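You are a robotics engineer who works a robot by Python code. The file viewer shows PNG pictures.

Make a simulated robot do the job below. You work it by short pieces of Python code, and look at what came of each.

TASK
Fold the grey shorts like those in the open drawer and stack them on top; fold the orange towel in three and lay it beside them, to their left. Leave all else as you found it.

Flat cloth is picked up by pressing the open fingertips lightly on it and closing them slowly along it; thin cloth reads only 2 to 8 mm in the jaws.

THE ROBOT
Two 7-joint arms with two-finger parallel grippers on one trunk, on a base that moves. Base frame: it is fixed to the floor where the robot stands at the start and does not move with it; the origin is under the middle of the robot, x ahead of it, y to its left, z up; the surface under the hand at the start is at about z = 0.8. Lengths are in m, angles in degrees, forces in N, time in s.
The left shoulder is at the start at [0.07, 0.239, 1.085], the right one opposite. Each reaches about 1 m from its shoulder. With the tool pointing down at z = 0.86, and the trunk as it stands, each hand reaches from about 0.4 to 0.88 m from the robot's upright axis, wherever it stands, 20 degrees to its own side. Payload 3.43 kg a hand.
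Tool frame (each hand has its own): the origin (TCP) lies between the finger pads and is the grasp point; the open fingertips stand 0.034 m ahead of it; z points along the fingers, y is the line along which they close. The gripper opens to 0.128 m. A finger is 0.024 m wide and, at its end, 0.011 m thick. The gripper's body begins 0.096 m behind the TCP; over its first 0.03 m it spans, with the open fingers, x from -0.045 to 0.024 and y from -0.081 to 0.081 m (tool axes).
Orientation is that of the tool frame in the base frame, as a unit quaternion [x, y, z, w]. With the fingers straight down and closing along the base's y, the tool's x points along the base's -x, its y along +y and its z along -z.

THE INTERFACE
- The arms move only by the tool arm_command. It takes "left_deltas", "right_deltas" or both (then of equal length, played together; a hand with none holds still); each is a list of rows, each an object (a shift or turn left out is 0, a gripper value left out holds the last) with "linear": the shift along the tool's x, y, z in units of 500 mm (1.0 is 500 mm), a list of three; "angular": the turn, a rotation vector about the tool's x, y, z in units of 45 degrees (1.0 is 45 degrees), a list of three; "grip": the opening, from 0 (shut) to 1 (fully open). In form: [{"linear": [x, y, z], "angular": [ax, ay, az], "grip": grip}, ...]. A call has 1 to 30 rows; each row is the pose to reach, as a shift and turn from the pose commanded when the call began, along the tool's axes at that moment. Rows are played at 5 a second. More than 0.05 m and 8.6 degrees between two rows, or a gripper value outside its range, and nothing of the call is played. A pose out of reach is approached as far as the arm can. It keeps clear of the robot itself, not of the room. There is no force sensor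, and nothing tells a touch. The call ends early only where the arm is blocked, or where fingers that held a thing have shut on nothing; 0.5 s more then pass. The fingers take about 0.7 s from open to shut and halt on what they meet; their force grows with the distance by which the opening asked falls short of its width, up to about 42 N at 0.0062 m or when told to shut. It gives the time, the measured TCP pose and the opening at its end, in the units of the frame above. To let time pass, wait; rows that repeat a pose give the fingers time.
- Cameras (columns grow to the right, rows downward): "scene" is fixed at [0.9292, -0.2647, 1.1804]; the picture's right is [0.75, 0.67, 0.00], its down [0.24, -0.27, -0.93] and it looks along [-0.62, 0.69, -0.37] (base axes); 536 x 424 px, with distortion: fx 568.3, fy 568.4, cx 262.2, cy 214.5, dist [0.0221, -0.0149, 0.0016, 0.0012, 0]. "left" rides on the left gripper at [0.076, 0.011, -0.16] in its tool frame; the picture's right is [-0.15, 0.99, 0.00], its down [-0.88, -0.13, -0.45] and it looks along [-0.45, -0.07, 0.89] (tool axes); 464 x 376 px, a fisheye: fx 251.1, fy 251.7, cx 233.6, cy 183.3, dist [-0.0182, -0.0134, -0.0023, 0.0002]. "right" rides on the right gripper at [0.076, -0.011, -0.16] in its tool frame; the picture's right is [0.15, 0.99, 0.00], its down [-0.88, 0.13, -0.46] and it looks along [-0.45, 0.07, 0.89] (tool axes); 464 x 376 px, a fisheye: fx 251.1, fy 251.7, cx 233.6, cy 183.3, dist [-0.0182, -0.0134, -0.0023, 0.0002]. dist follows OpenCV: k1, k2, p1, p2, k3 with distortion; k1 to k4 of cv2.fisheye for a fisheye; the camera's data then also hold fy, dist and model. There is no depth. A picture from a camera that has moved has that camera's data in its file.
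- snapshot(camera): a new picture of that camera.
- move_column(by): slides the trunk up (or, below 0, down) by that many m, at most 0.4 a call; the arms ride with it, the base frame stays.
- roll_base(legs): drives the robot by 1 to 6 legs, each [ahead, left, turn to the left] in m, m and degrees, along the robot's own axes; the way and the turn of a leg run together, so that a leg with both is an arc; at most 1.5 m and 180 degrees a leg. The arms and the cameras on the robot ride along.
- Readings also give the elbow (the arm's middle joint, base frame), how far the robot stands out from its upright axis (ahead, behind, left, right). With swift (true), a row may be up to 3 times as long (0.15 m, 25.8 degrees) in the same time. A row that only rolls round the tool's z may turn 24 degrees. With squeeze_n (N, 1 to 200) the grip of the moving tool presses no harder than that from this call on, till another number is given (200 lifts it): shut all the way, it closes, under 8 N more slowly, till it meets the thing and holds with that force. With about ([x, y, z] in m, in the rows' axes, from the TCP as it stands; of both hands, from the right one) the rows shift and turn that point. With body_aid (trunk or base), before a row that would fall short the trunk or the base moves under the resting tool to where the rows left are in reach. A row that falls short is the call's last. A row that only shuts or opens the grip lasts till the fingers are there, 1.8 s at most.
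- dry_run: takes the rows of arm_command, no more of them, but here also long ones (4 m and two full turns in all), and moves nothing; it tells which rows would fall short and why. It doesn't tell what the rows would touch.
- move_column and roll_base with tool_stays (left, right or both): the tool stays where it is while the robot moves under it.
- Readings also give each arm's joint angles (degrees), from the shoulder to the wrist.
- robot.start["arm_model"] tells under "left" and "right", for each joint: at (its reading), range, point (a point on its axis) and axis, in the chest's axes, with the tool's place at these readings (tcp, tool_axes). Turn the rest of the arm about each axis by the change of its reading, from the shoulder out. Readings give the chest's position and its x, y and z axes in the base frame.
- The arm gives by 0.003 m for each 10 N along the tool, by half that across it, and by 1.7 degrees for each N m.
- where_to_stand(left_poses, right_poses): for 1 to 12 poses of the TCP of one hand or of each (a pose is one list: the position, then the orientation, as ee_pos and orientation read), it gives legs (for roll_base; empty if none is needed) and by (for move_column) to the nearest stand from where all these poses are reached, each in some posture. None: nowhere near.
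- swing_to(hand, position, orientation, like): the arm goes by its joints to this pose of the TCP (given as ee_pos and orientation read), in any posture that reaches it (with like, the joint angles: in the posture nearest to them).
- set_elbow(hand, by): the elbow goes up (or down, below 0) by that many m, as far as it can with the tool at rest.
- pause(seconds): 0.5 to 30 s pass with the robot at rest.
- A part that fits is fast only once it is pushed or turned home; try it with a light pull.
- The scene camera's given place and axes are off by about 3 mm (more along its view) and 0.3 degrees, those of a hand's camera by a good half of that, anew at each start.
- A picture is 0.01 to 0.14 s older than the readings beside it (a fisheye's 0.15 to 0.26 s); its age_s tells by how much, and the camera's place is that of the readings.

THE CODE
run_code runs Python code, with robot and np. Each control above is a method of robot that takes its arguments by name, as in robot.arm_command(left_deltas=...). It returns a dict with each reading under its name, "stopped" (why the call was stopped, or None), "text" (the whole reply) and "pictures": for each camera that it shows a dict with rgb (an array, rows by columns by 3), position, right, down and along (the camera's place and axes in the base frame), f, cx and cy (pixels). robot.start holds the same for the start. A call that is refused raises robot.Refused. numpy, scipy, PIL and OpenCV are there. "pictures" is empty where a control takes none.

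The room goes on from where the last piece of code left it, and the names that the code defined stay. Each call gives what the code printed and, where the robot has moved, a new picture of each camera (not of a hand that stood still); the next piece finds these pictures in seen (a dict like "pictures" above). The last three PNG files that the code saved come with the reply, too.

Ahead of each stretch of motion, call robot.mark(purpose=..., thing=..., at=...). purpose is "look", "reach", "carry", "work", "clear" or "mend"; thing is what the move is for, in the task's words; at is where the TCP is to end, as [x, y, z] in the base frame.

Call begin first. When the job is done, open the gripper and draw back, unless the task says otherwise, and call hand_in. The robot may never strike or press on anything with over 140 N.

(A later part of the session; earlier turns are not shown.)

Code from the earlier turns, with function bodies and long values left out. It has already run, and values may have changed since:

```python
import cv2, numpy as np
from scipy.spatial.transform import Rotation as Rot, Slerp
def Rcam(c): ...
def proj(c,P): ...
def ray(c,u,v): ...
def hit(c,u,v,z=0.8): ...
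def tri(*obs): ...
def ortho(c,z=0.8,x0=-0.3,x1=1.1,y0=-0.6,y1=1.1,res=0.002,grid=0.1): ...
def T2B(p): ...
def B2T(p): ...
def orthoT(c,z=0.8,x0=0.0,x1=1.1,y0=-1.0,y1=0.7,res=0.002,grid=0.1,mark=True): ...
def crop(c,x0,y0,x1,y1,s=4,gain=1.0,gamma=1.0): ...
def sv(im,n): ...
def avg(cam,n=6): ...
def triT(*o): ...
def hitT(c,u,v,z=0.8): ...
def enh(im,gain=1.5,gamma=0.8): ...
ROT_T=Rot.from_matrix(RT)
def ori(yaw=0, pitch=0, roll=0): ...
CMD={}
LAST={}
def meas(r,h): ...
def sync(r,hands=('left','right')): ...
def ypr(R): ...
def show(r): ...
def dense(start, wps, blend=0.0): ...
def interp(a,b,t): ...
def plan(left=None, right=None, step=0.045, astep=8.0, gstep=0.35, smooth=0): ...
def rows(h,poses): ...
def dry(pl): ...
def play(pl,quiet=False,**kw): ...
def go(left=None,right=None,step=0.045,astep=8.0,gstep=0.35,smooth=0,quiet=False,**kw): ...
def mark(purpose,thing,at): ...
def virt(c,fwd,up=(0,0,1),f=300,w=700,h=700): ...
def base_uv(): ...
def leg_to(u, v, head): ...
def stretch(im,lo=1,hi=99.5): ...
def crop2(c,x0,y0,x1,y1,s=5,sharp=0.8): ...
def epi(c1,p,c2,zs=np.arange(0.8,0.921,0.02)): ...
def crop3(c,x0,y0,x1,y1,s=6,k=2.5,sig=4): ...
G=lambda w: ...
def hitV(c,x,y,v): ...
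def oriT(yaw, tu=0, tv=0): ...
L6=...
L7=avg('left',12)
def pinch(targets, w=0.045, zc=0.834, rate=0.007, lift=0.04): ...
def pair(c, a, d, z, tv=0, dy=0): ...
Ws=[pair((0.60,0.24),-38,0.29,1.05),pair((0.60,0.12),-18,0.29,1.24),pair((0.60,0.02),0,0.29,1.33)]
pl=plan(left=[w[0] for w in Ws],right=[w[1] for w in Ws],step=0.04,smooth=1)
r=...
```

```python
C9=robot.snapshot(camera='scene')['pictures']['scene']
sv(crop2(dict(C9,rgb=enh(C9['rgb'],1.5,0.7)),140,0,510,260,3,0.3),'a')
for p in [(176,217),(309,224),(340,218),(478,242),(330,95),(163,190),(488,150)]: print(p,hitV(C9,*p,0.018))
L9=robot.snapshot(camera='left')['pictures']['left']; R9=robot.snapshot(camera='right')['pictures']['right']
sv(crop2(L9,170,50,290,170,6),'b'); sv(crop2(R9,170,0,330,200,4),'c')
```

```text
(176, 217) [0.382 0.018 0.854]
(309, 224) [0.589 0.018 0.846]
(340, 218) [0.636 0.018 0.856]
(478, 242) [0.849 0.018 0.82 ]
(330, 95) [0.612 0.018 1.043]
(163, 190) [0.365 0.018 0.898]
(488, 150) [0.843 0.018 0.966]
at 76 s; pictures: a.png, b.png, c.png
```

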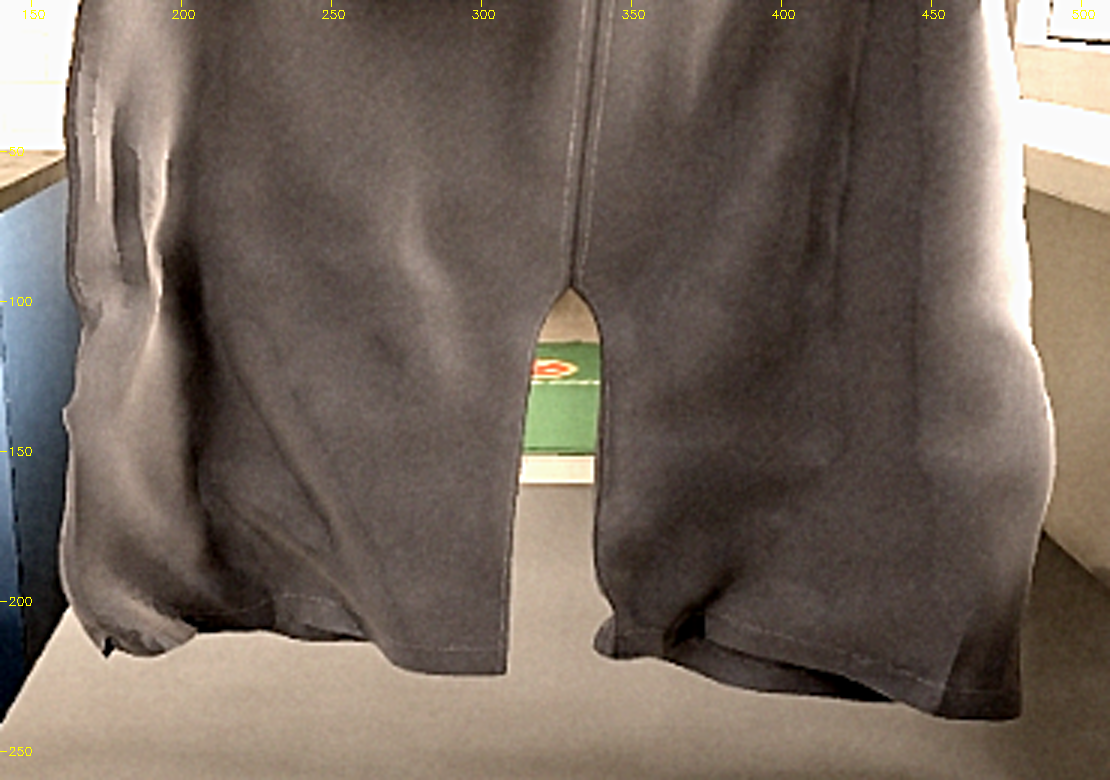

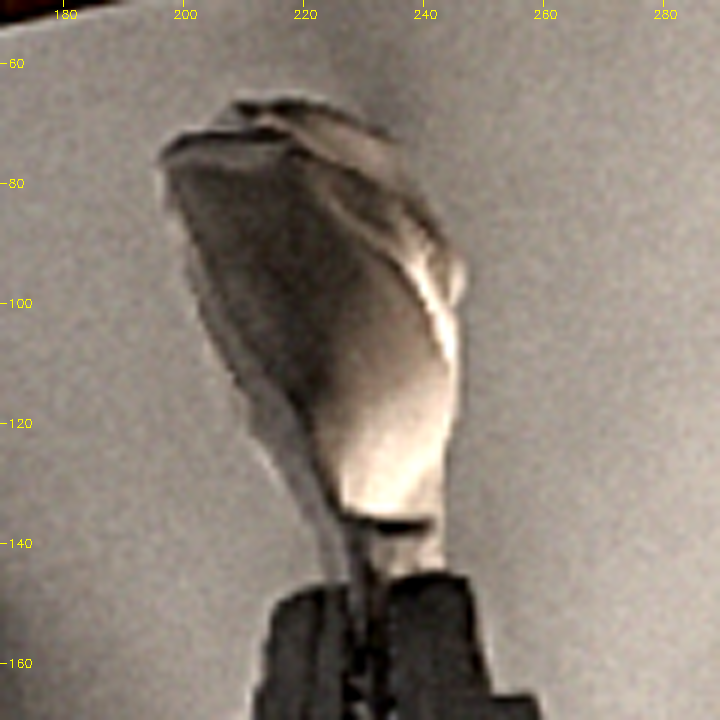

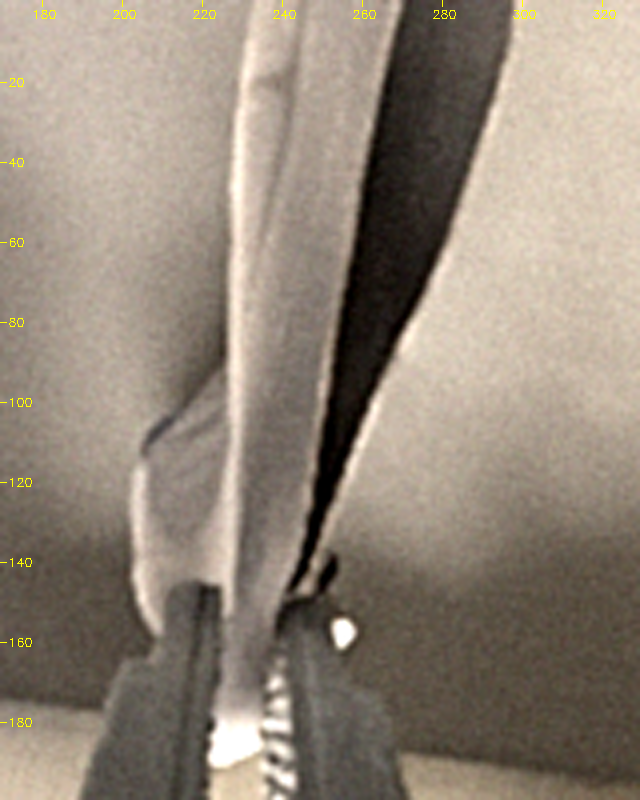

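```python
Ws=[pair((0.60,-0.09),0,0.292,1.335),pair((0.60,-0.06),0,0.292,1.30),pair((0.60,0.13),0,0.292,1.12),pair((0.60,0.31),0,0.292,0.90)]
pl=plan(left=[w[0] for w in Ws],right=[w[1] for w in Ws],step=[0.022,0.022,0.032,0.035],smooth=1)
r=dry(pl)
if 'short' not in r['text']:
    mark('work','grey shorts',[0.454,0.47,0.90]); r=play(pl)
    if not r['stopped']:
        (u0,v0),h0=base_uv()
        r=robot.roll_base(legs=[leg_to(u0,v0+0.15,h0)]); sync(r); show(r)
```

```text
27 rows: left hand would fall short: row 1, 2, 3, 4, 5, 6, 7, 8, 9, 10, 11 (row 1: the arm would meet the robot's body; short by 0.016 m and 0.0 degrees; another posture of the arm reaches the last pose; with body_aid the robot looks for a place from which the rows are in reach)
at 76 s; pictures: scene
```

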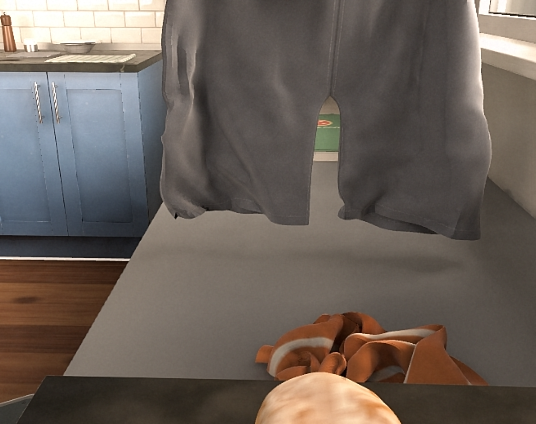

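```python
Ws=[pair((0.60,-0.05),0,0.292,1.335,-18),pair((0.60,-0.025),0,0.292,1.30,-15),pair((0.60,0.11),0,0.292,1.16,-6),pair((0.60,0.20),0,0.292,1.02,0)]
pl=plan(left=[w[0] for w in Ws],right=[w[1] for w in Ws],step=[0.015,0.022,0.032,0.035],smooth=1)
r=dry(pl)
if 'short' not in r['text']:
    mark('work','grey shorts',[0.454,0.48,0.84]); r=play(pl)
    if not r['stopped']:
        (u0,v0),h0=base_uv()
        r=robot.roll_base(legs=[leg_to(u0,v0+0.20,h0)]); sync(r); show(r)
```

```text
19 rows: every row is in reach
t=80.7 stopped=None
 left: p=[0.4548 0.1994 1.0188] ypr=[-0.1 -0.3 -0. ] gap=0.004 elbow=[0.3  0.46 1.4 ] q=[104, -3, -115, 101, 100, -63, 67]
 right: p=[0.7462 0.1993 1.0194] ypr=[-0.1  0.1 -0. ] gap=0.0102 elbow=[ 0.59 -0.09  1.35] q=[98, 31, -114, 72, -78, 73, -112]
 base uv=[-0.02   0.053] head=30.6 chest z=1.3132
t=83.1 stopped=None
 left: p=[0.4566 0.4005 1.0184] ypr=[ 0.  -0.1 -0.1] gap=0.004 elbow=[0.3  0.66 1.4 ] q=[104, -3, -115, 101, 100, -63, 67]
 right: p=[0.7475 0.3997 1.0179] ypr=[0.  0.  0.1] gap=0.0101 elbow=[0.59 0.11 1.35] q=[97, 31, -114, 72, -78, 73, -112]
 base uv=[-0.018  0.252] head=30.8 chest z=1.3132
at 84 s; pictures: scene, right, left
```

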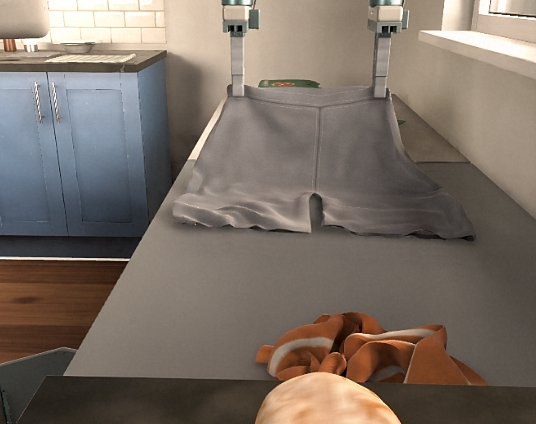

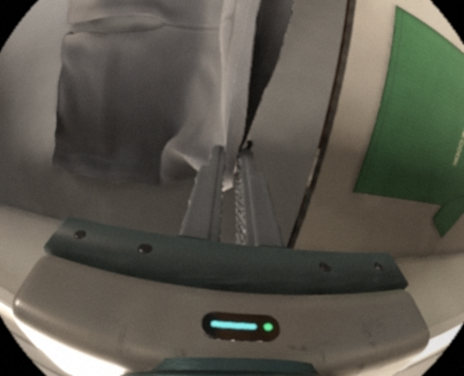

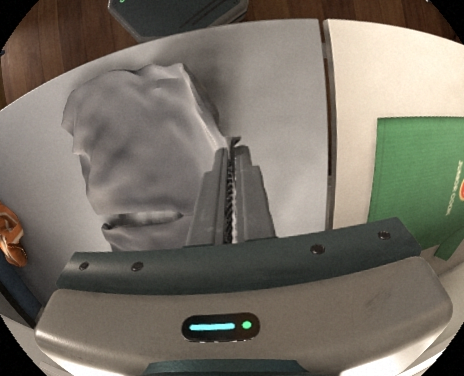

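```python
C10=avg('scene',4); L10=avg('left',6); R10=avg('right',6)
for p in [(310,232),(324,226),(474,239),(178,222),(316,194)]: print(p,hitT(C10,*p,0.803))
sv(orthoT(dict(L10,rgb=stretch(L10['rgb'],15,97)),0.805,x0=0.28,x1=0.92,y0=-0.05,y1=0.65,res=0.0008,grid=0.05),'a')
sv(orthoT(dict(R10,rgb=stretch(R10['rgb'],15,97)),0.805,x0=0.4,x1=1.0,y0=-0.05,y1=0.65,res=0.0008,grid=0.05),'b')
sv(crop2(C10,160,80,490,250,3),'c')
```

```text
(310, 232) [0.594 0.086 0.803]
(324, 226) [0.62  0.113 0.803]
(474, 239) [0.86  0.068 0.803]
(178, 222) [0.364 0.122 0.803]
(316, 194) [0.614 0.28  0.803]
at 84 s; pictures: a.png, b.png, c.png
```

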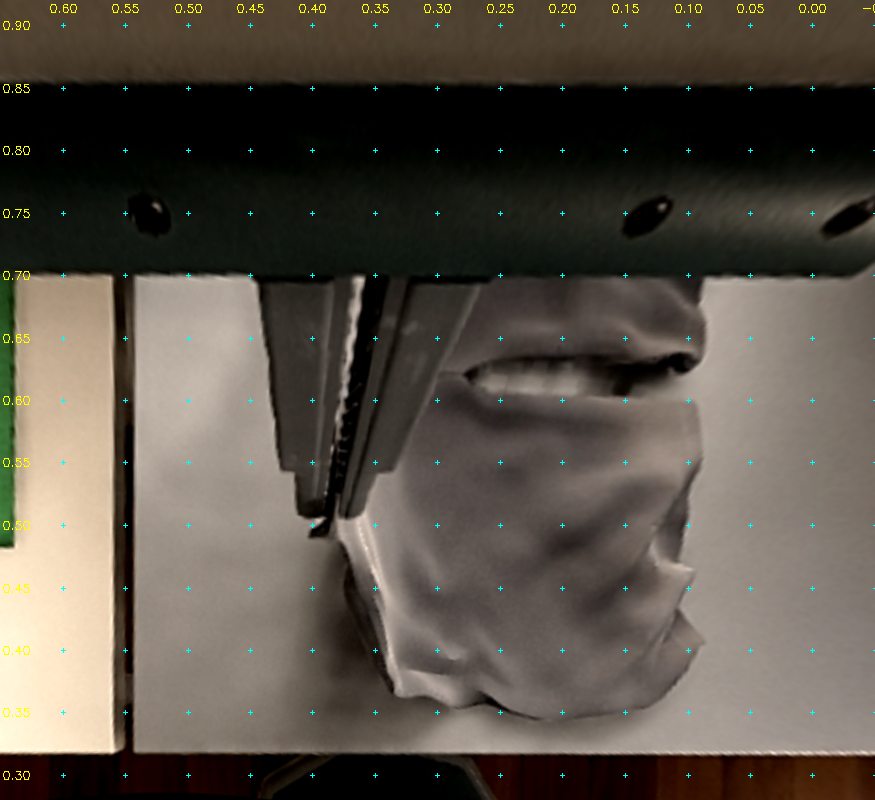

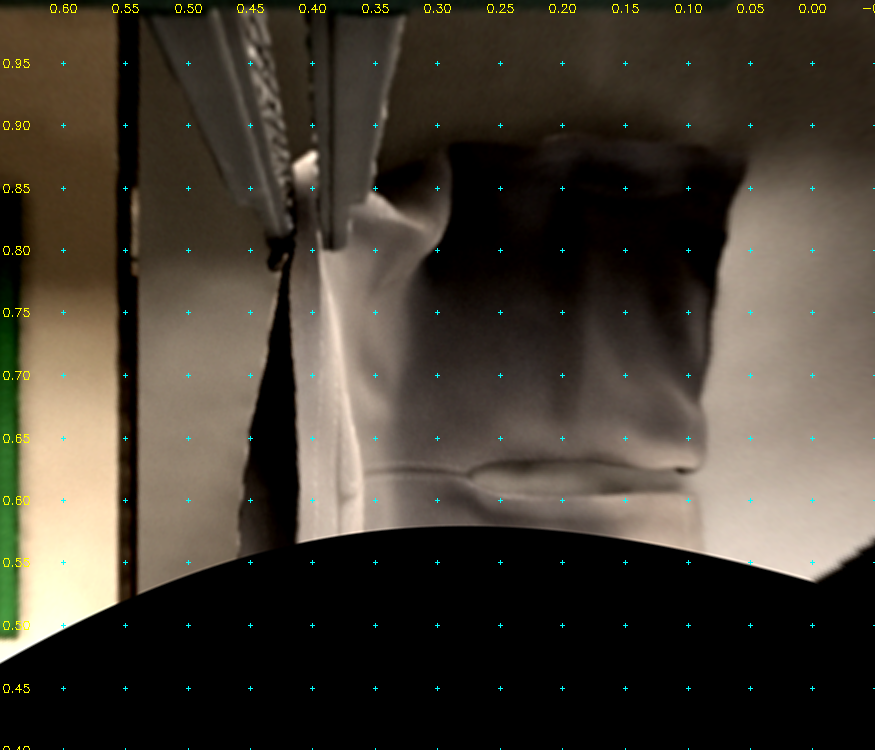

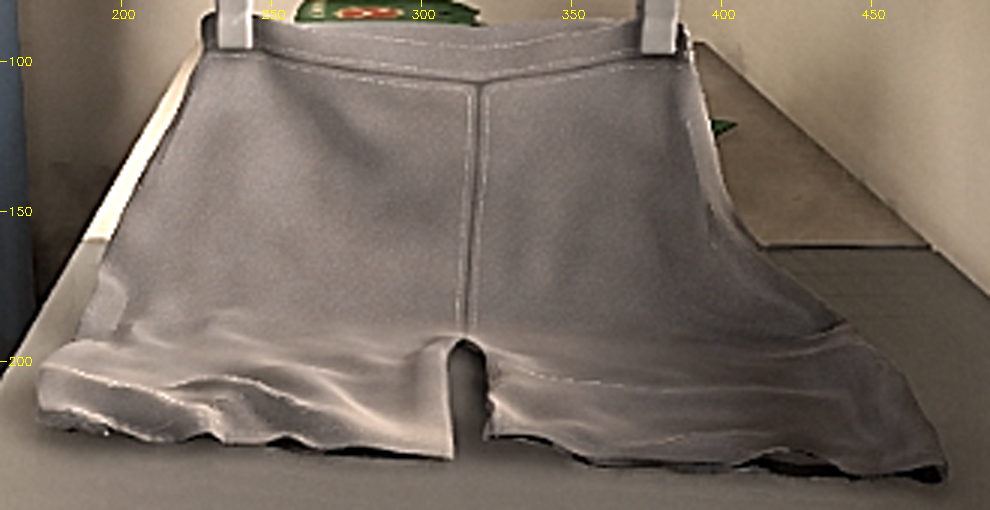

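```python
mark('work','grey shorts',[0.456,0.52,0.842])
r=robot.move_column(by=-0.14,tool_stays='both'); sync(r); show(r)
Ws=[pair((0.602,0.47),0,0.294,0.93,-3),pair((0.602,0.512),0,0.294,0.865,-6),pair((0.602,0.522),0,0.294,0.842,-6)]
pl=plan(left=[w[0] for w in Ws],right=[w[1] for w in Ws],step=[0.03,0.025,0.015])
r=dry(pl)
if 'short' not in r['text']:
    r=play(pl)
    a=pair((0.602,0.538),0,0.294,0.843,-6); b=pair((0.602,0.535),0,0.294,0.90,-3)
    mark('clear','grey shorts',[0.50,0.42,1.10])
    pl=plan(left=[(*a[0],G(0.04)),(*b[0],G(0.055)),([0.50,0.44,1.10],ori(0),1.0)],right=[(*a[1],G(0.045)),(*b[1],G(0.055)),([0.70,0.22,1.12],ori(0),1.0)],gstep=[G(0.011),0.3,0.3])
    r=dry(pl)
    if 'short' not in r['text']: r=play(pl)
```

```text
t=86.5 stopped=None
 left: p=[0.4563 0.3984 1.0195] ypr=[-0.1 -0.1 -0.1] gap=0.004 elbow=[0.27 0.67 1.35] q=[115, 0, -105, 100, 113, -73, 62]
 right: p=[0.7476 0.3982 1.019 ] ypr=[-0.1  0.1  0.2] gap=0.0101 elbow=[0.58 0.1  1.28] q=[108, 31, -111, 71, -72, 84, -113]
 base uv=[-0.018  0.252] head=30.8 chest z=1.1745
10 rows: every row is in reach
t=89.1 stopped=None
 left: p=[0.4547 0.5238 0.8412] ypr=[ 0.1  0.2 -6.1] gap=0.004 elbow=[0.24 0.77 1.22] q=[98, 14, -116, 101, 97, -60, 52]
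 right: p=[0.7488 0.5225 0.8419] ypr=[-0.2  0.3 -6. ] gap=0.0101 elbow=[0.54 0.28 1.15] q=[89, 7, -112, 37, -76, 81, -121]
 base uv=[-0.018  0.252] head=30.8 chest z=1.1733
16 rows: every row is in reach
t=93.4 stopped=None
 left: p=[0.4996 0.44   1.0993] ypr=[ 0.2 -0.3 -0. ] gap=0.128 elbow=[0.25 0.68 1.37] q=[118, 2, -102, 88, 119, -81, 50]
 right: p=[0.6994 0.2192 1.1193] ypr=[ 0.  -0.1 -0.1] gap=0.128 elbow=[ 0.54 -0.08  1.32] q=[123, 54, -111, 93, -71, 96, -113]
 base uv=[-0.018  0.252] head=30.8 chest z=1.1736
at 93 s; pictures: scene, right, left
```

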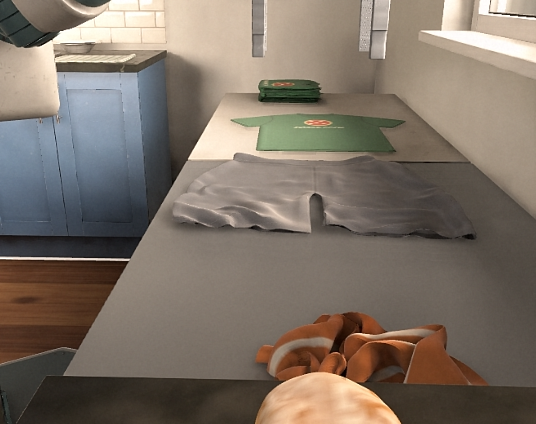

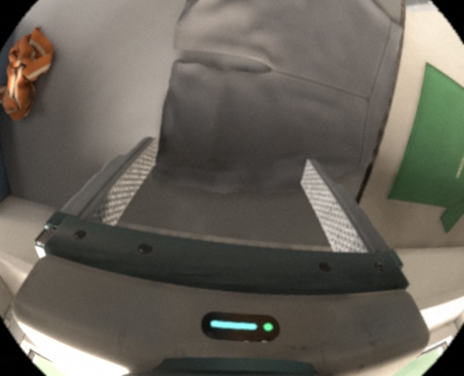

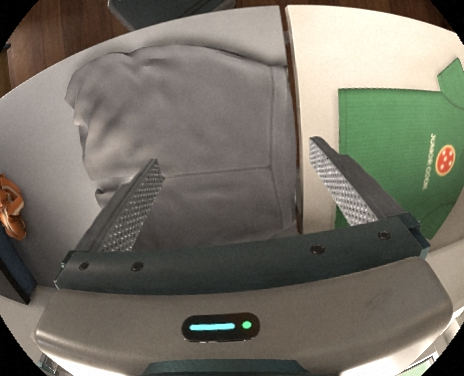

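```python
C11=avg('scene',6); L11=avg('left',12); R11=avg('right',12)
def flat(c,k=2.0,sig=5):
    g=np.log(c['rgb'].astype(float)+8); b=cv2.GaussianBlur(g,(0,0),sig); bb=cv2.GaussianBlur(g,(0,0),40)
    o=(b-0.7*bb)+k*np.clip(g-b,-0.15,0.15)+0.5*(g-b); m=np.median(o[20:240,100:360])
    return dict(c,rgb=np.clip((o-m)*230+128,0,255).astype(np.uint8))
sv(orthoT(flat(L11),0.805,x0=0.28,x1=0.95,y0=0.0,y1=0.65,res=0.0007,grid=0.05),'a')
sv(orthoT(flat(R11),0.805,x0=0.28,x1=0.95,y0=0.0,y1=0.65,res=0.0007,grid=0.05),'b')
sv(crop2(C11,160,140,490,250,3),'c')
```

```text
at 93 s; pictures: a.png, b.png, c.png
```

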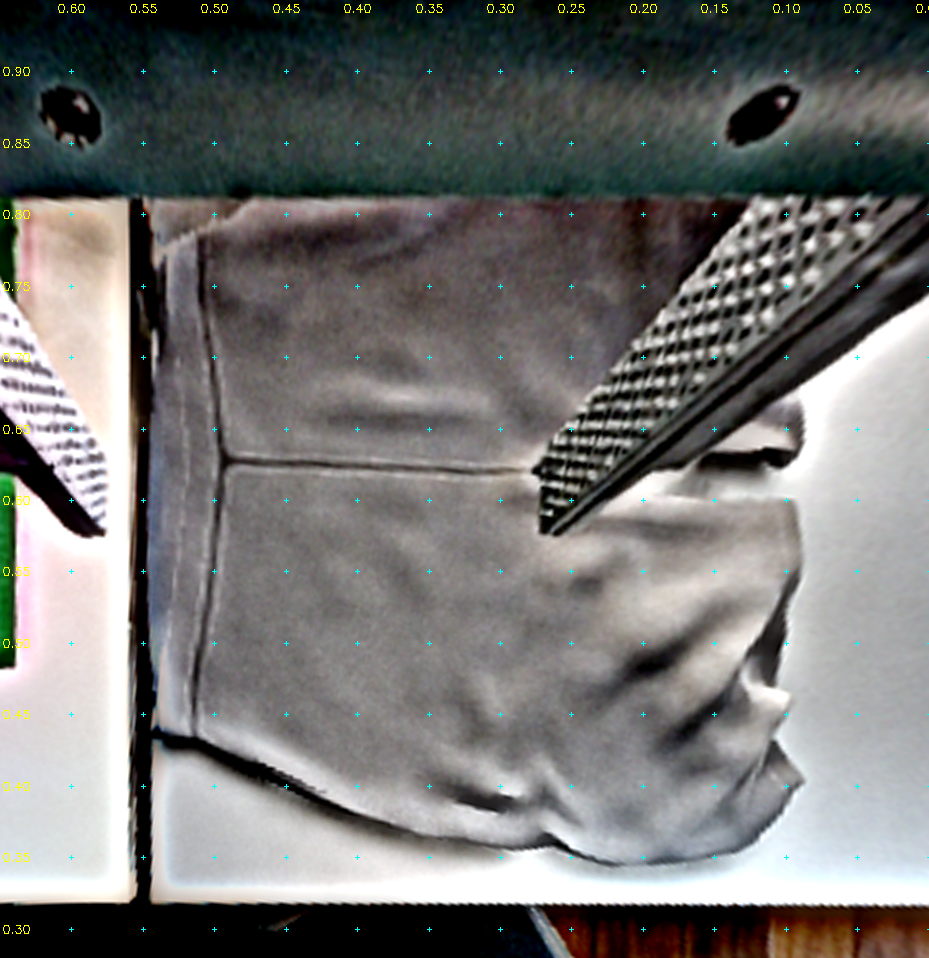

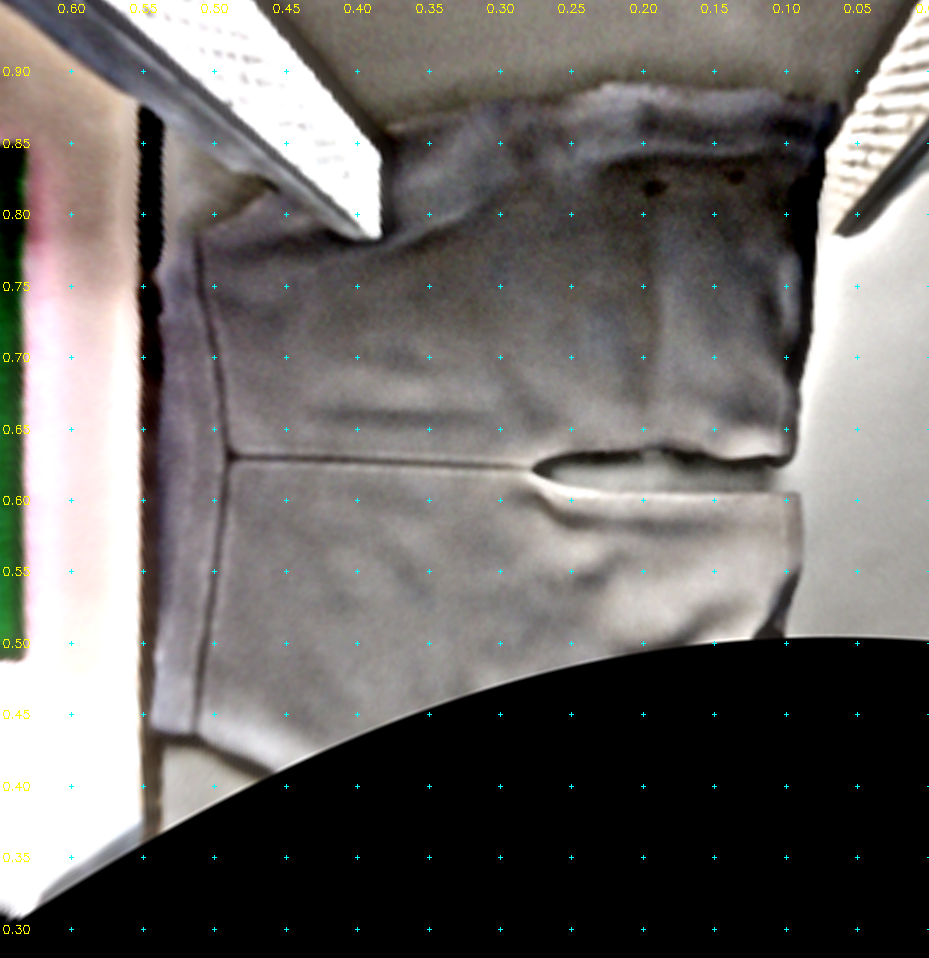

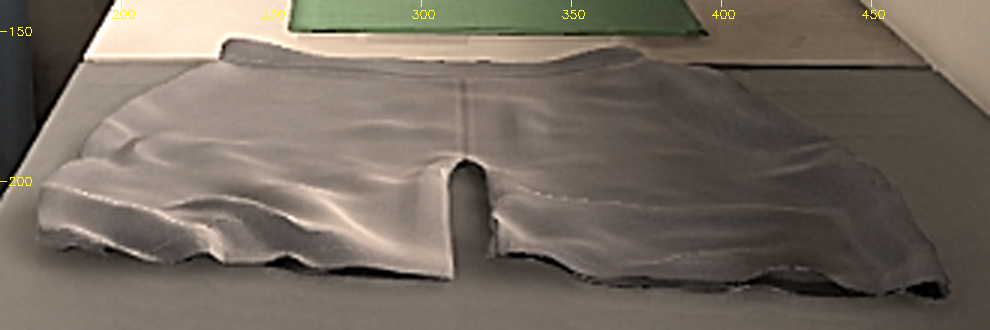

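```python
L11=avg('left',30); C11=avg('scene',12)
sv(crop2(L11,55,30,185,200,6,1.0),'a'); sv(crop2(C11,165,170,330,245,7,1.0),'b'); sv(crop2(C11,315,170,485,250,7,1.0),'c')
```

```text
at 93 s; pictures: a.png, b.png, c.png
```

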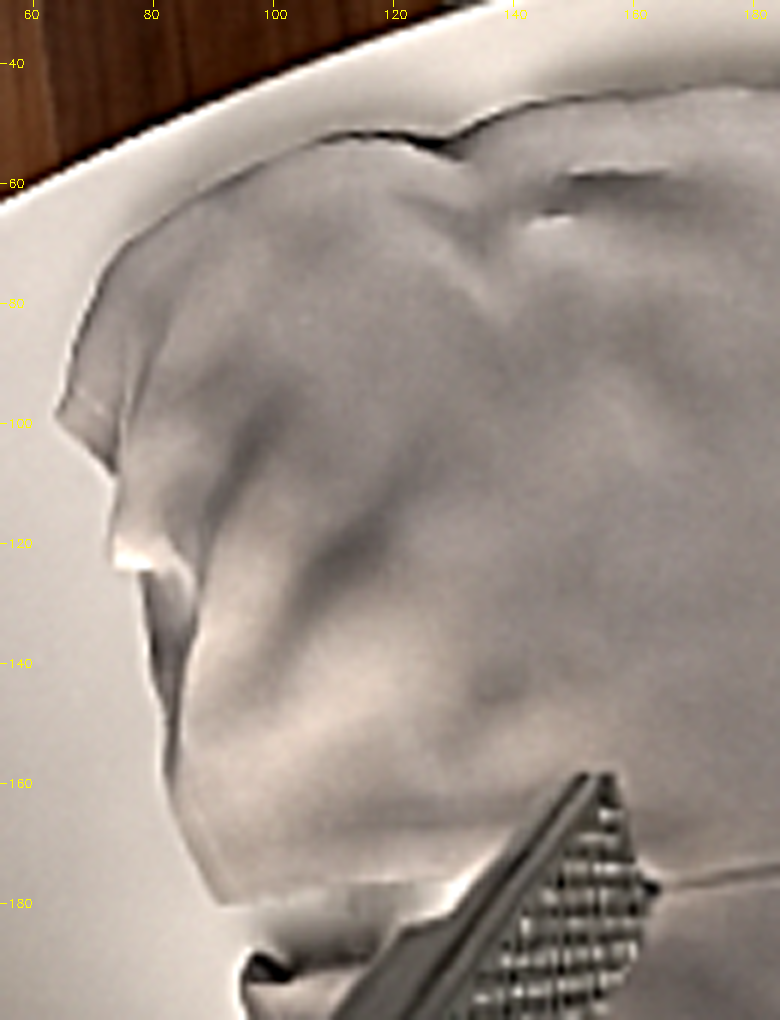

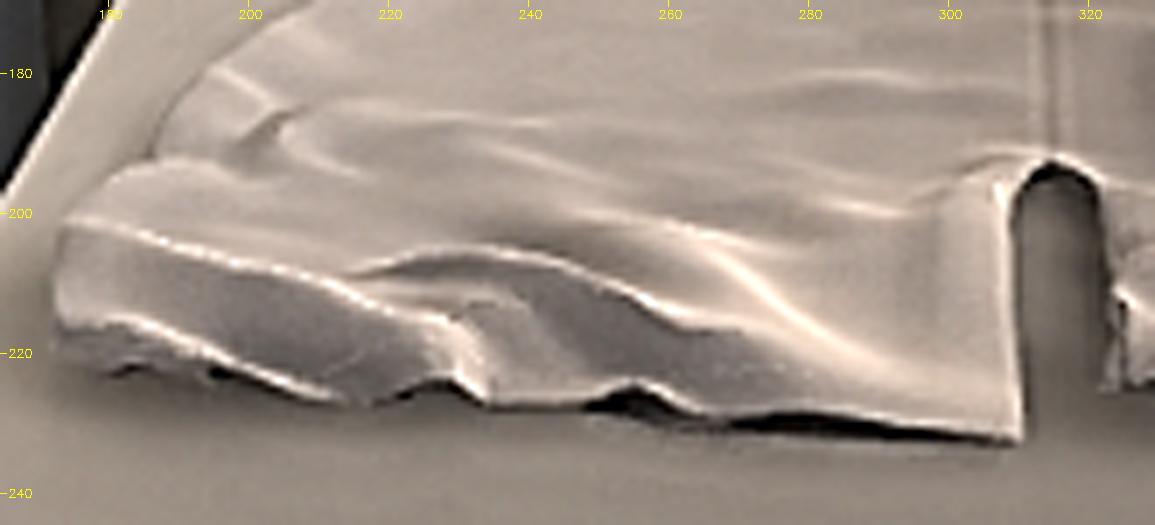

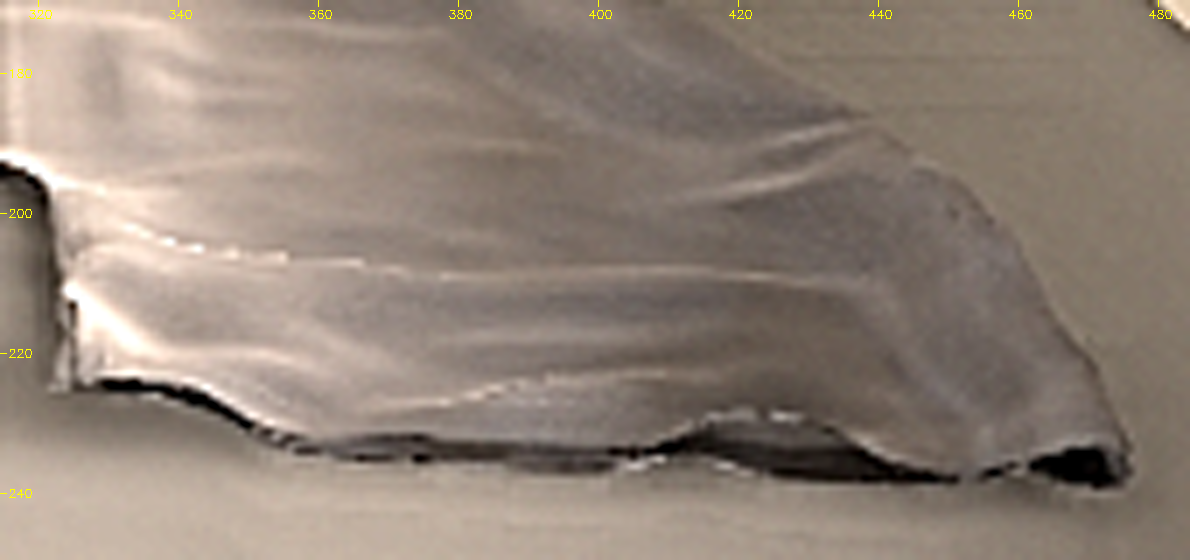

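```python
for yaw in (-90,-60,90):
    pl=plan(left=[([0.39,0.19,0.95],ori(yaw),G(0.05)),([0.368,0.16,0.836],),([0.35,0.13,0.92],),([0.345,0.12,0.845],)]); dry(pl)
pl=plan(right=[([0.42,0.16,0.98],ori(-90),G(0.05)),([0.368,0.16,0.836],),([0.35,0.13,0.92],),([0.345,0.12,0.845],)]); dry(pl)
def poseB(p,R): return list(T2B(p))+list((ROT_T*R).as_quat())
w=robot.where_to_stand(left_poses=[poseB([0.755,0.515,0.836],ori(-90)),poseB([0.61,0.515,1.0],ori(-90)),poseB([0.47,0.515,0.85],ori(-90))],
   right_poses=[poseB([0.86,0.09,0.836],ori(-90)),poseB([0.61,0.09,1.06],ori(-90)),poseB([0.39,0.09,0.85],ori(-90))])
print(w['text'])
```

```text
20 rows: left hand would fall short: row 14, 15, 16, 17, 18, 19, 20 (row 14: joint 2 at its end (1 is at the shoulder); short by 0.021 m and 1.0 degrees; no clear posture reaches the last pose from here; it does with the base -0.071 m ahead and -0.071 to the left; it does with the tool turned by [-12.0, -10.0, 0.0] degrees about the base axes; with body_aid the robot looks for a place from which the rows are in reach)
16 rows: left hand would fall short: row 10, 11, 12, 13, 14, 15, 16 (row 10: joint 2 at its end (1 is at the shoulder); short by 0.021 m and 1.0 degrees; no clear posture reaches the last pose from here; it does with the base -0.071 m ahead and -0.071 to the left; it does with the tool turned by [-14.0, -6.0, 0.0] degrees about the base axes; with body_aid the robot looks for a place from which the rows are in reach)
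20 rows: left hand would fall short: row 12, 13, 14, 15, 16, 17, 18, 19, 20 (row 12: the arm would meet the robot's body; short by 0.014 m and 4.0 degrees; no clear posture reaches the last pose from here; it does with the base -0.071 m ahead and -0.071 to the left; it does with the tool turned by [-12.0, -10.0, 0.0] degrees about the base axes; with body_aid the robot looks for a place from which the rows are in reach)
21 rows: right hand would fall short: row 11, 12, 13, 14, 15, 16, 17, 18, 19, 20, 21 (row 11: joint 4 at its end (1 is at the shoulder); short by 0.018 m and 5.0 degrees; the last pose is in reach with the trunk moved by 0.2 m; with body_aid the robot looks for a place from which the rows are in reach)
legs: [[0.15, -0.3, 0.0], [0.0, 0.0, -15.0]]
by: 0.2
at 93 s; pictures: scene
```

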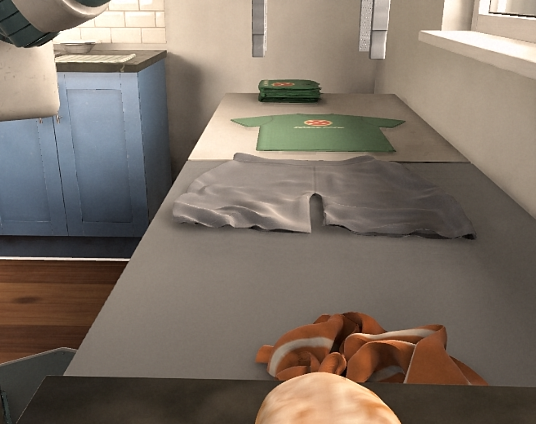

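```python
from scipy.optimize import least_squares
AM=robot.start['arm_model']
def fk(h,q,pts=False):
    m=AM[h]; R=np.eye(3); t=np.zeros(3); J=[]
    for i in range(7):
        p=np.array(m['point'][i]); a=np.array(m['axis'][i]); a=a/np.linalg.norm(a)
        J.append(R@p+t)
        Ri=Rot.from_rotvec(a*np.radians(q[i]-m['at'][i])).as_matrix()
        t=R@(p-Ri@p)+t; R=R@Ri
    P=R@np.array(m['tcp'])+t; A=R@np.array(m['tool_axes']).T
    return (P,A,np.array(J)) if pts else (P,A)
def chest(st):
    u,v,hd,z=st; return np.array([u+0.004*np.cos(np.radians(hd)),v+0.004*np.sin(np.radians(hd)),z]),Rot.from_euler('z',hd,degrees=True).as_matrix()
def ik(h,p,R,st,q0):
    c,Rc=chest(st); pt=Rc.T@(np.array(p)-c); At=Rc.T@R.as_matrix(); rg=np.array(AM[h]['range'])
    q0=np.clip(np.array(q0,float),rg[:,0]+2.1,rg[:,1]-2.1)
    def f(q):
        P,A=fk(h,q); return np.r_[(P-pt)*1000,Rot.from_matrix(A.T@At).as_rotvec()*200,(q-q0)*0.01]
    s=least_squares(f,q0,bounds=(rg[:,0]+2,rg[:,1]-2),max_nfev=60)
    P,A,J=fk(h,s.x,True)
    return s.x,float(np.linalg.norm(s.fun[:6])),(J@Rc.T+c)
def chain(h,poses,st,q0=None,label=''):
    q=np.array(LAST[h+'_joint angles'] if q0 is None else q0,float)
    for p,R in poses:
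        q,e,J=ik(h,p,R,st,q); print(label,h[0],np.round(p,3),'err %.1f'%e,q.round().astype(int),'elbow',J[3].round(2),'wrist',J[5].round(2))
    return q
(u0,v0),h0=base_uv(); st=(u0,v0,h0,LAST['chest position'][2])
for h in ('left','right'):
    P,A=fk(h,LAST[h+'_joint angles']); c,Rc=chest(st); print(Rc@P+c,CMD[h][0])
for st in [(0.03,0.29,0,1.17),(0.03,0.33,0,1.25),(0.0,0.33,5,1.17)]:
    print(st)
    chain('right',[([0.6,0.1,1.0],ori(-45)),([0.86,0.09,0.836],ori(-90)),([0.61,0.09,1.06],ori(-90)),([0.39,0.09,0.85],ori(-90)),([0.35,0.12,0.85],ori(-90))],st)
    chain('left',[([0.6,0.5,1.0],ori(-45)),([0.755,0.515,0.836],ori(-90)),([0.47,0.515,0.85],ori(-90))],st)
```

```text
[0.49612457 0.43900291 1.10390008] [0.5  0.44 1.1 ]
[0.69665079 0.21797233 1.12381967] [0.7  0.22 1.12]
(0.03, 0.29, 0, 1.17)
 r [0.6 0.1 1. ] err 0.0 [ 113   37 -112  108  -75   78  -69] elbow [ 0.43 -0.19  1.3 ] wrist [0.6  0.1  1.24]
 r [0.86  0.09  0.836] err 0.1 [  85    3 -110   15  -71   80  -79] elbow [0.53 0.06 1.12] wrist [0.86 0.09 1.07]
 r [0.61 0.09 1.06] err 0.0 [ 117   38 -109  104  -70   84  -28] elbow [ 0.42 -0.19  1.32] wrist [0.61 0.09 1.3 ]
 r [0.39 0.09 0.85] err 12.0 [ 108   37 -133  142 -103   59   12] elbow [ 0.44 -0.19  1.26] wrist [0.41 0.09 1.08]
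 r [0.35 0.12 0.85] err 32.6 [ 117   19 -145  142 -101   41   22] elbow [ 0.48 -0.07  1.33] wrist [0.4  0.13 1.08]
 l [0.6 0.5 1. ] err 0.0 [ 113   40 -112  109  105  -78   18] elbow [0.42 0.78 1.3 ] wrist [0.6  0.5  1.24]
 l [0.755 0.515 0.836] err 0.0 [  93   28 -112   71  100  -71  -49] elbow [0.49 0.7  1.18] wrist [0.76 0.52 1.07]
 l [0.47  0.515 0.85 ] err 0.0 [  95   49 -113  132   80  -73   -6] elbow [0.4  0.83 1.19] wrist [0.47 0.52 1.09]
(0.03, 0.33, 0, 1.25)
 r [0.6 0.1 1. ] err 0.0 [ 105   42 -114  110  -84   74  -71] elbow [ 0.43 -0.18  1.33] wrist [0.6  0.1  1.24]
 r [0.86  0.09  0.836] err 8.2 [  78    4 -108   10  -74   73  -84] elbow [0.52 0.09 1.15] wrist [0.85 0.09 1.07]
 r [0.61 0.09 1.06] err 0.0 [ 107   44 -108  107  -79   81  -29] elbow [ 0.42 -0.19  1.34] wrist [0.61 0.09 1.3 ]
 r [0.39 0.09 0.85] err 0.0 [  81   52 -115  140 -119   75    3] elbow [ 0.38 -0.23  1.19] wrist [0.39 0.09 1.09]
 r [0.35 0.12 0.85] err 15.6 [  97   35 -140  142 -122   58   22] elbow [ 0.46 -0.14  1.27] wrist [0.37 0.12 1.08]
 l [0.6 0.5 1. ] err 0.0 [ 107   35 -116  109   99  -70   24] elbow [0.46 0.79 1.35] wrist [0.6  0.5  1.24]
 l [0.755 0.515 0.836] err 0.0 [  86   22 -115   65   98  -65  -47] elbow [0.51 0.7  1.21] wrist [0.76 0.52 1.07]
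 l [0.47  0.515 0.85 ] err 0.0 [  85   41 -114  127   70  -71    0] elbow [0.44 0.83 1.21] wrist [0.47 0.52 1.09]
(0.0, 0.33, 5, 1.17)
 r [0.6 0.1 1. ] err 0.0 [ 114   47 -114  107  -76   80  -75] elbow [ 0.41 -0.17  1.29] wrist [0.6  0.1  1.24]
 r [0.86  0.09  0.836] err 4.8 [  84    9 -111   10  -69   80  -85] elbow [0.52 0.09 1.12] wrist [0.85 0.09 1.07]
 r [0.61 0.09 1.06] err 0.0 [ 117   47 -110  103  -72   87  -33] elbow [ 0.4  -0.17  1.3 ] wrist [0.61 0.09 1.3 ]
 r [0.39 0.09 0.85] err 8.0 [ 106   55 -129  142 -103   67    1] elbow [ 0.38 -0.22  1.22] wrist [0.4  0.09 1.08]
 r [0.35 0.12 0.85] err 32.4 [ 116   39 -145  142 -100   51    9] elbow [ 0.43 -0.13  1.3 ] wrist [0.4  0.12 1.08]
 l [0.6 0.5 1. ] err 0.0 [ 110   27 -110   97  107  -78   15] elbow [0.41 0.77 1.3 ] wrist [0.6  0.5  1.24]
 l [0.755 0.515 0.836] err 0.0 [  90   12 -110   53  102  -74  -56] elbow [0.47 0.67 1.16] wrist [0.76 0.52 1.07]
 l [0.47  0.515 0.85 ] err 0.0 [  94   36 -111  122   83  -73   -8] elbow [0.39 0.83 1.19] wrist [0.47 0.52 1.09]
at 93 s; pictures: none, as the robot has not moved
```

```python
mark('reach','grey shorts',[0.37,0.17,0.93])
r=robot.roll_base(legs=[leg_to(-0.07,0.29,0)]); sync(r); show(r)
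pl=plan(left=[([0.64,0.50,1.0],ori(-90),G(0.06))],right=[([0.375,0.15,0.94],ori(-90),G(0.07))])
r=dry(pl)
if 'short' not in r['text']:
    r=play(pl)
    R12=avg('right',16); L12=avg('left',12)
    sv(crop2(R12,150,30,400,250,4,1.0),'a')
    sv(orthoT(flat(L12,1.2),0.805,x0=0.28,x1=0.95,y0=0.0,y1=0.65,res=0.0007,grid=0.05),'b')
```

```text
t=95.5 stopped=None
 left: p=[0.4699 0.1854 1.0987] ypr=[-30.7  -0.4  -0.1] gap=0.128 elbow=[0.38 0.51 1.37] q=[118, 2, -102, 88, 119, -81, 50]
 right: p=[ 0.528  -0.1065  1.1193] ypr=[-30.9  -0.4  -0.2] gap=0.128 elbow=[ 0.24 -0.28  1.32] q=[123, 54, -111, 93, -71, 96, -113]
 base uv=[-0.072  0.291] head=-0.1 chest z=1.1736
9 rows: every row is in reach
t=98.9 stopped=None
 left: p=[0.6401 0.4994 1.    ] ypr=[-90.2   0.1   0. ] gap=0.06 elbow=[0.38 0.72 1.25] q=[103, 30, -103, 78, 102, -86, -44]
 right: p=[0.376  0.1497 0.9389] ypr=[-89.8  -0.    0.1] gap=0.07 elbow=[ 0.35 -0.16  1.3 ] q=[113, 34, -117, 131, -85, 67, 2]
 base uv=[-0.072  0.291] head=0.0 chest z=1.1737
at 99 s; pictures: scene, right, left, a.png, b.png
```

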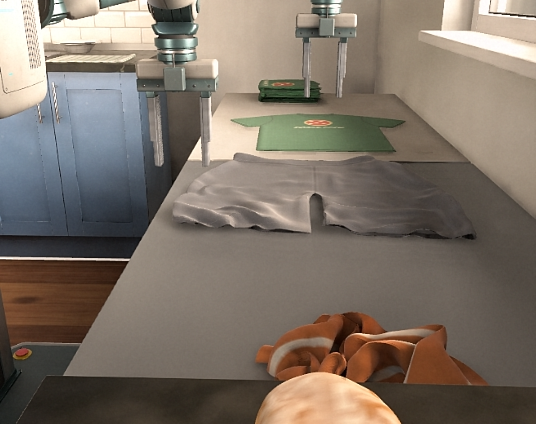

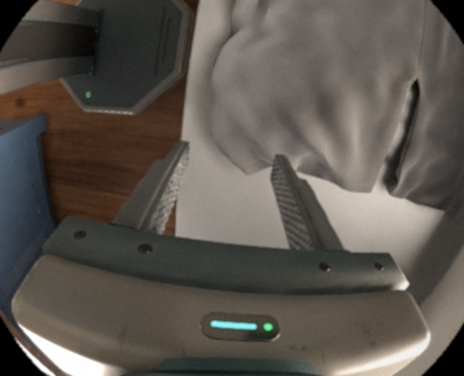

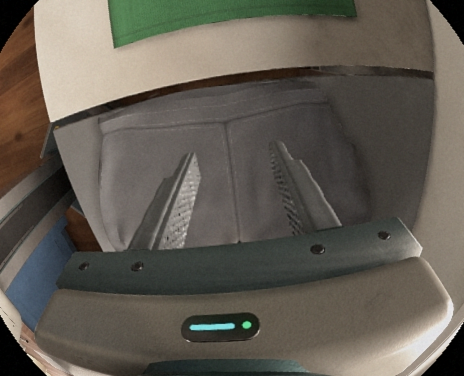

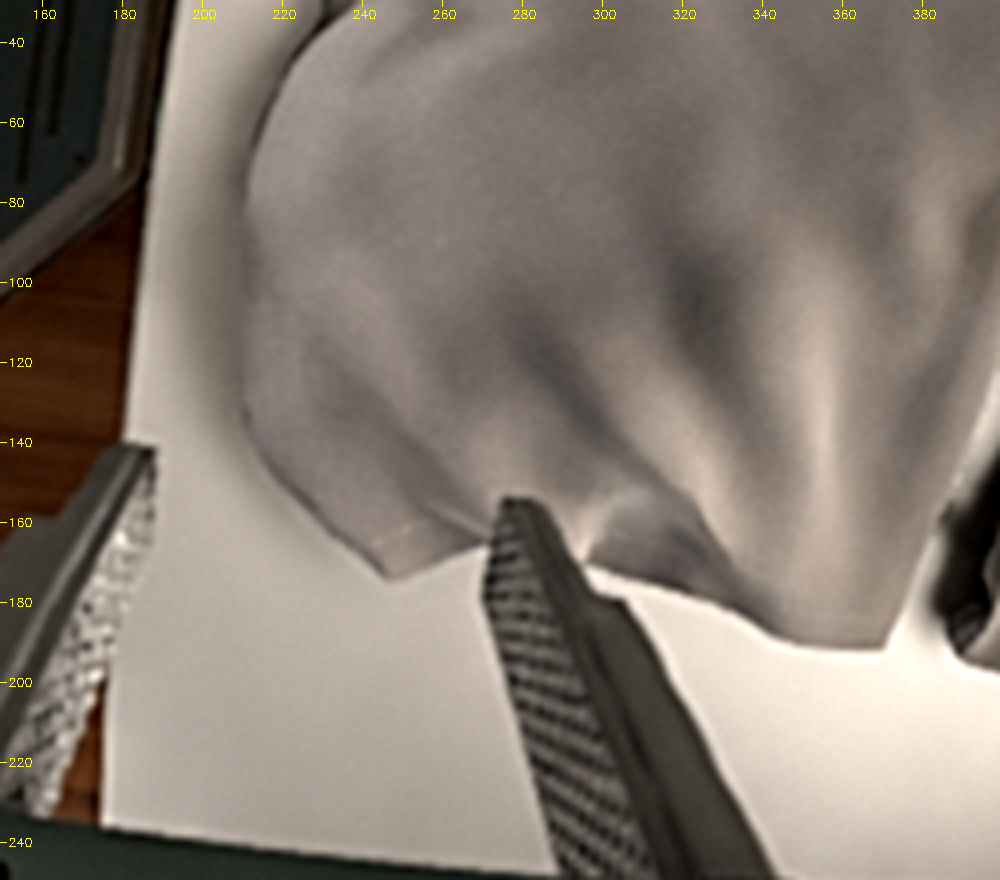

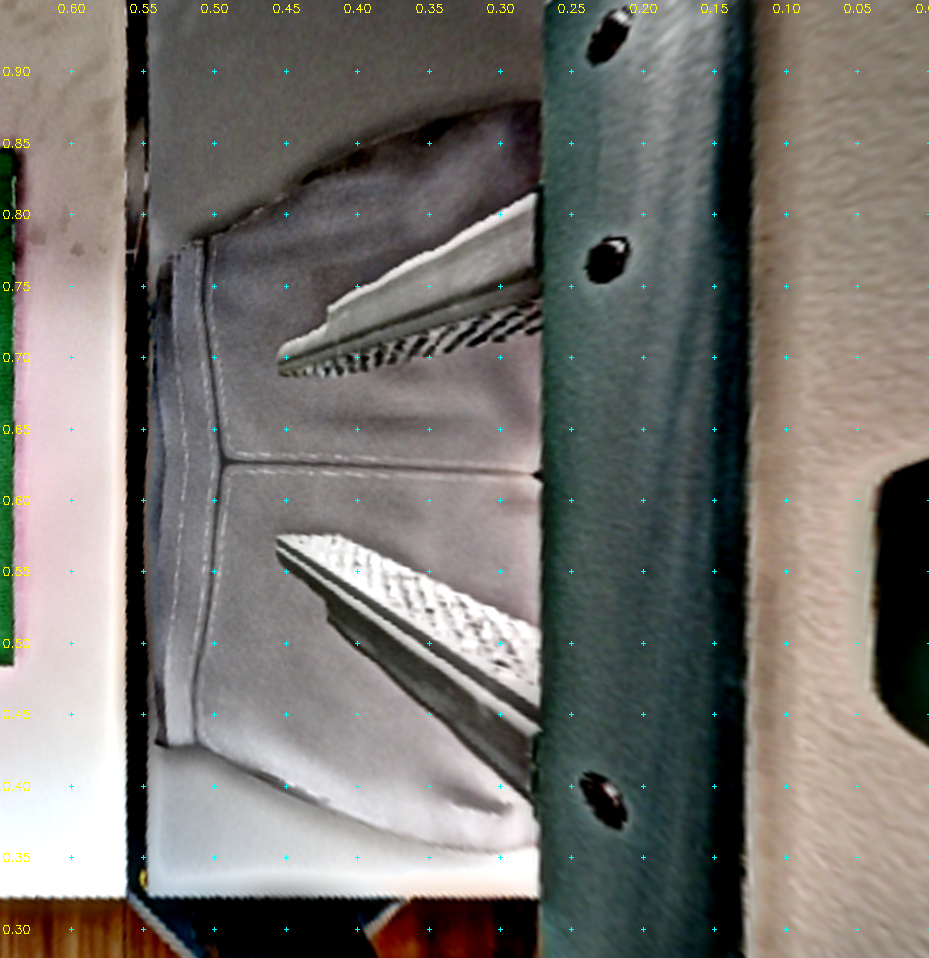

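```python
cn=hitT(R12,247,174,0.806); print(cn,hitT(R12,212,137,0.81),hitT(R12,371,192,0.804))
p=cn[:2]+np.array([0.002,0.022]); d=np.array([-0.040,-0.030])
mark('work','grey shorts',[*(p+d),0.836])
pl=plan(right=[([*p,0.87],ori(-90),G(0.012)),([*p,0.836],),([*(p+d),0.836],),([*(p+d),0.85],),([0.45,0.10,0.97],None,G(0.06))],step=[0.03,0.015,0.012,0.015,0.04])
r=dry(pl)
if 'short' not in r['text']:
    r=play(pl)
    R13=avg('right',12); C13=avg('scene',6)
    sv(orthoT(flat(R13,1.0),0.805,x0=0.28,x1=0.95,y0=-0.05,y1=0.35,res=0.0007,grid=0.05),'a')
    sv(crop2(C13,150,140,490,260,3),'b')
```

```text
[0.404 0.093 0.806] [0.354 0.137 0.81 ] [0.598 0.093 0.804]
16 rows: every row is in reach
t=102.7 stopped=None
 left: p=[0.6401 0.499  1.    ] ypr=[-90.2  -0.    0. ] gap=0.06 elbow=[0.38 0.72 1.26] q=[104, 30, -105, 78, 103, -85, -44]
 right: p=[0.4507 0.0994 0.9698] ypr=[-89.8  -0.1  -0. ] gap=0.0601 elbow=[ 0.32 -0.2   1.3 ] q=[113, 40, -114, 119, -79, 74, -17]
 base uv=[-0.072  0.291] head=0.0 chest z=1.1734
at 103 s; pictures: scene, right, a.png, b.png
```

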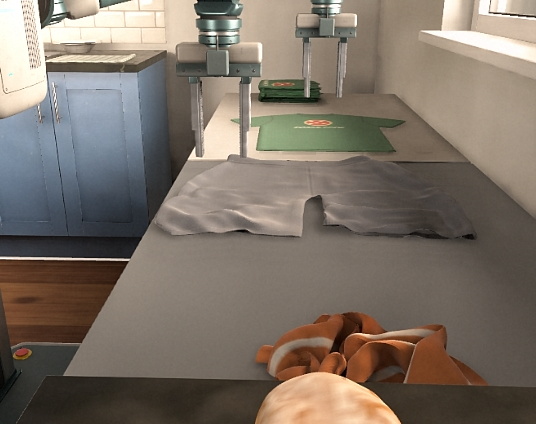

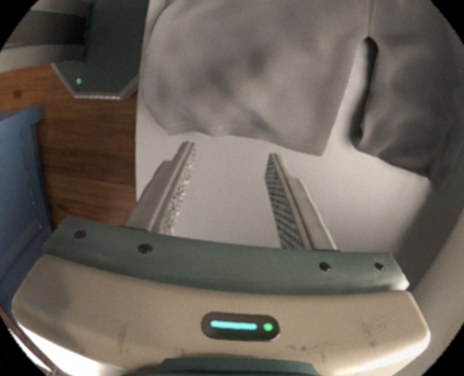

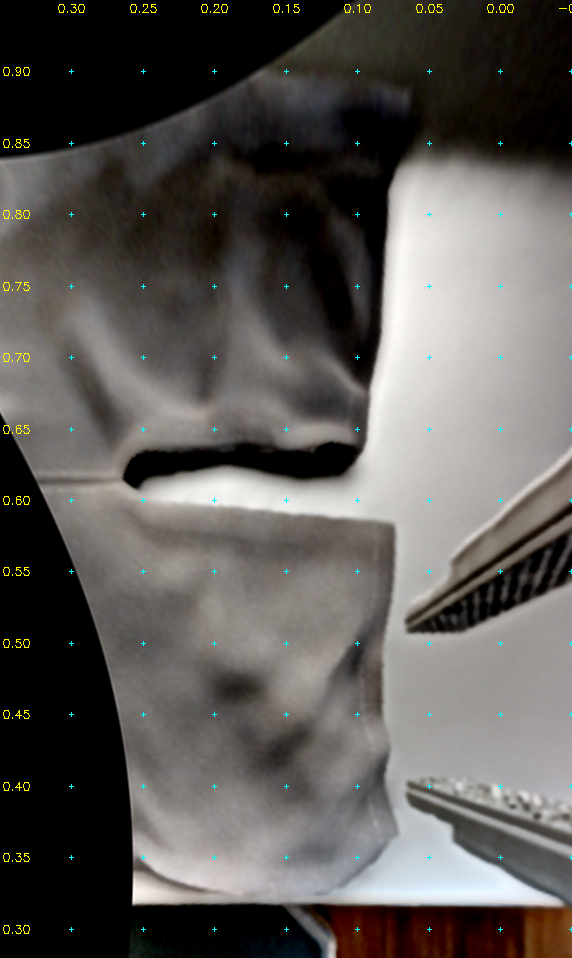

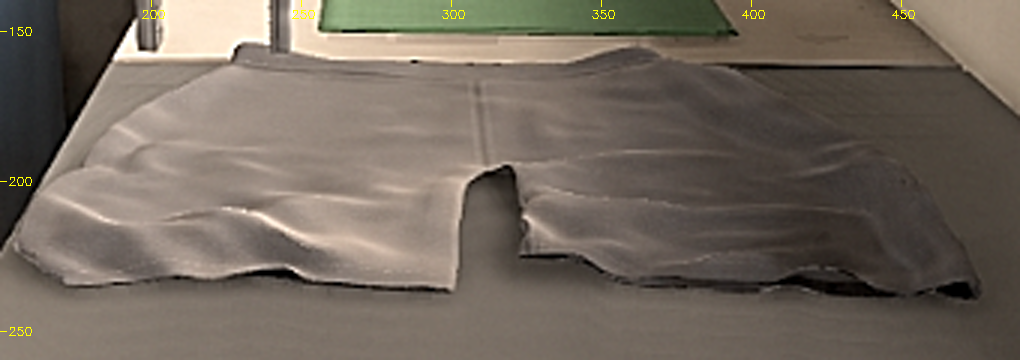

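```python
print('green led',triT((R12,88,95),(R13,79,81)))
for z in (0.2,0.25,0.3):
    print(z,[ (hitT(R12,*p,z)[:2]-base_uv()[0]).round(3).tolist() for p in [(62,78),(84,112),(135,115),(186,74)]])
sv(crop2(L12,20,90,120,230,6),'a'); sv(crop2(R12,0,0,210,240,4),'b')
print(hitT(L12,51,122,0.8))
```

```text
green led (array([-0.162,  0.084,  0.249]), array([0.0016, 0.0016]))
0.2 [[-0.266, -0.142], [-0.142, -0.288], [0.096, -0.287], [0.28, -0.118]]
0.25 [[-0.227, -0.137], [-0.11, -0.275], [0.115, -0.275], [0.289, -0.115]]
0.3 [[-0.188, -0.133], [-0.077, -0.263], [0.134, -0.263], [0.297, -0.112]]
[0.321 0.562 0.8  ]
at 103 s; pictures: a.png, b.png
```

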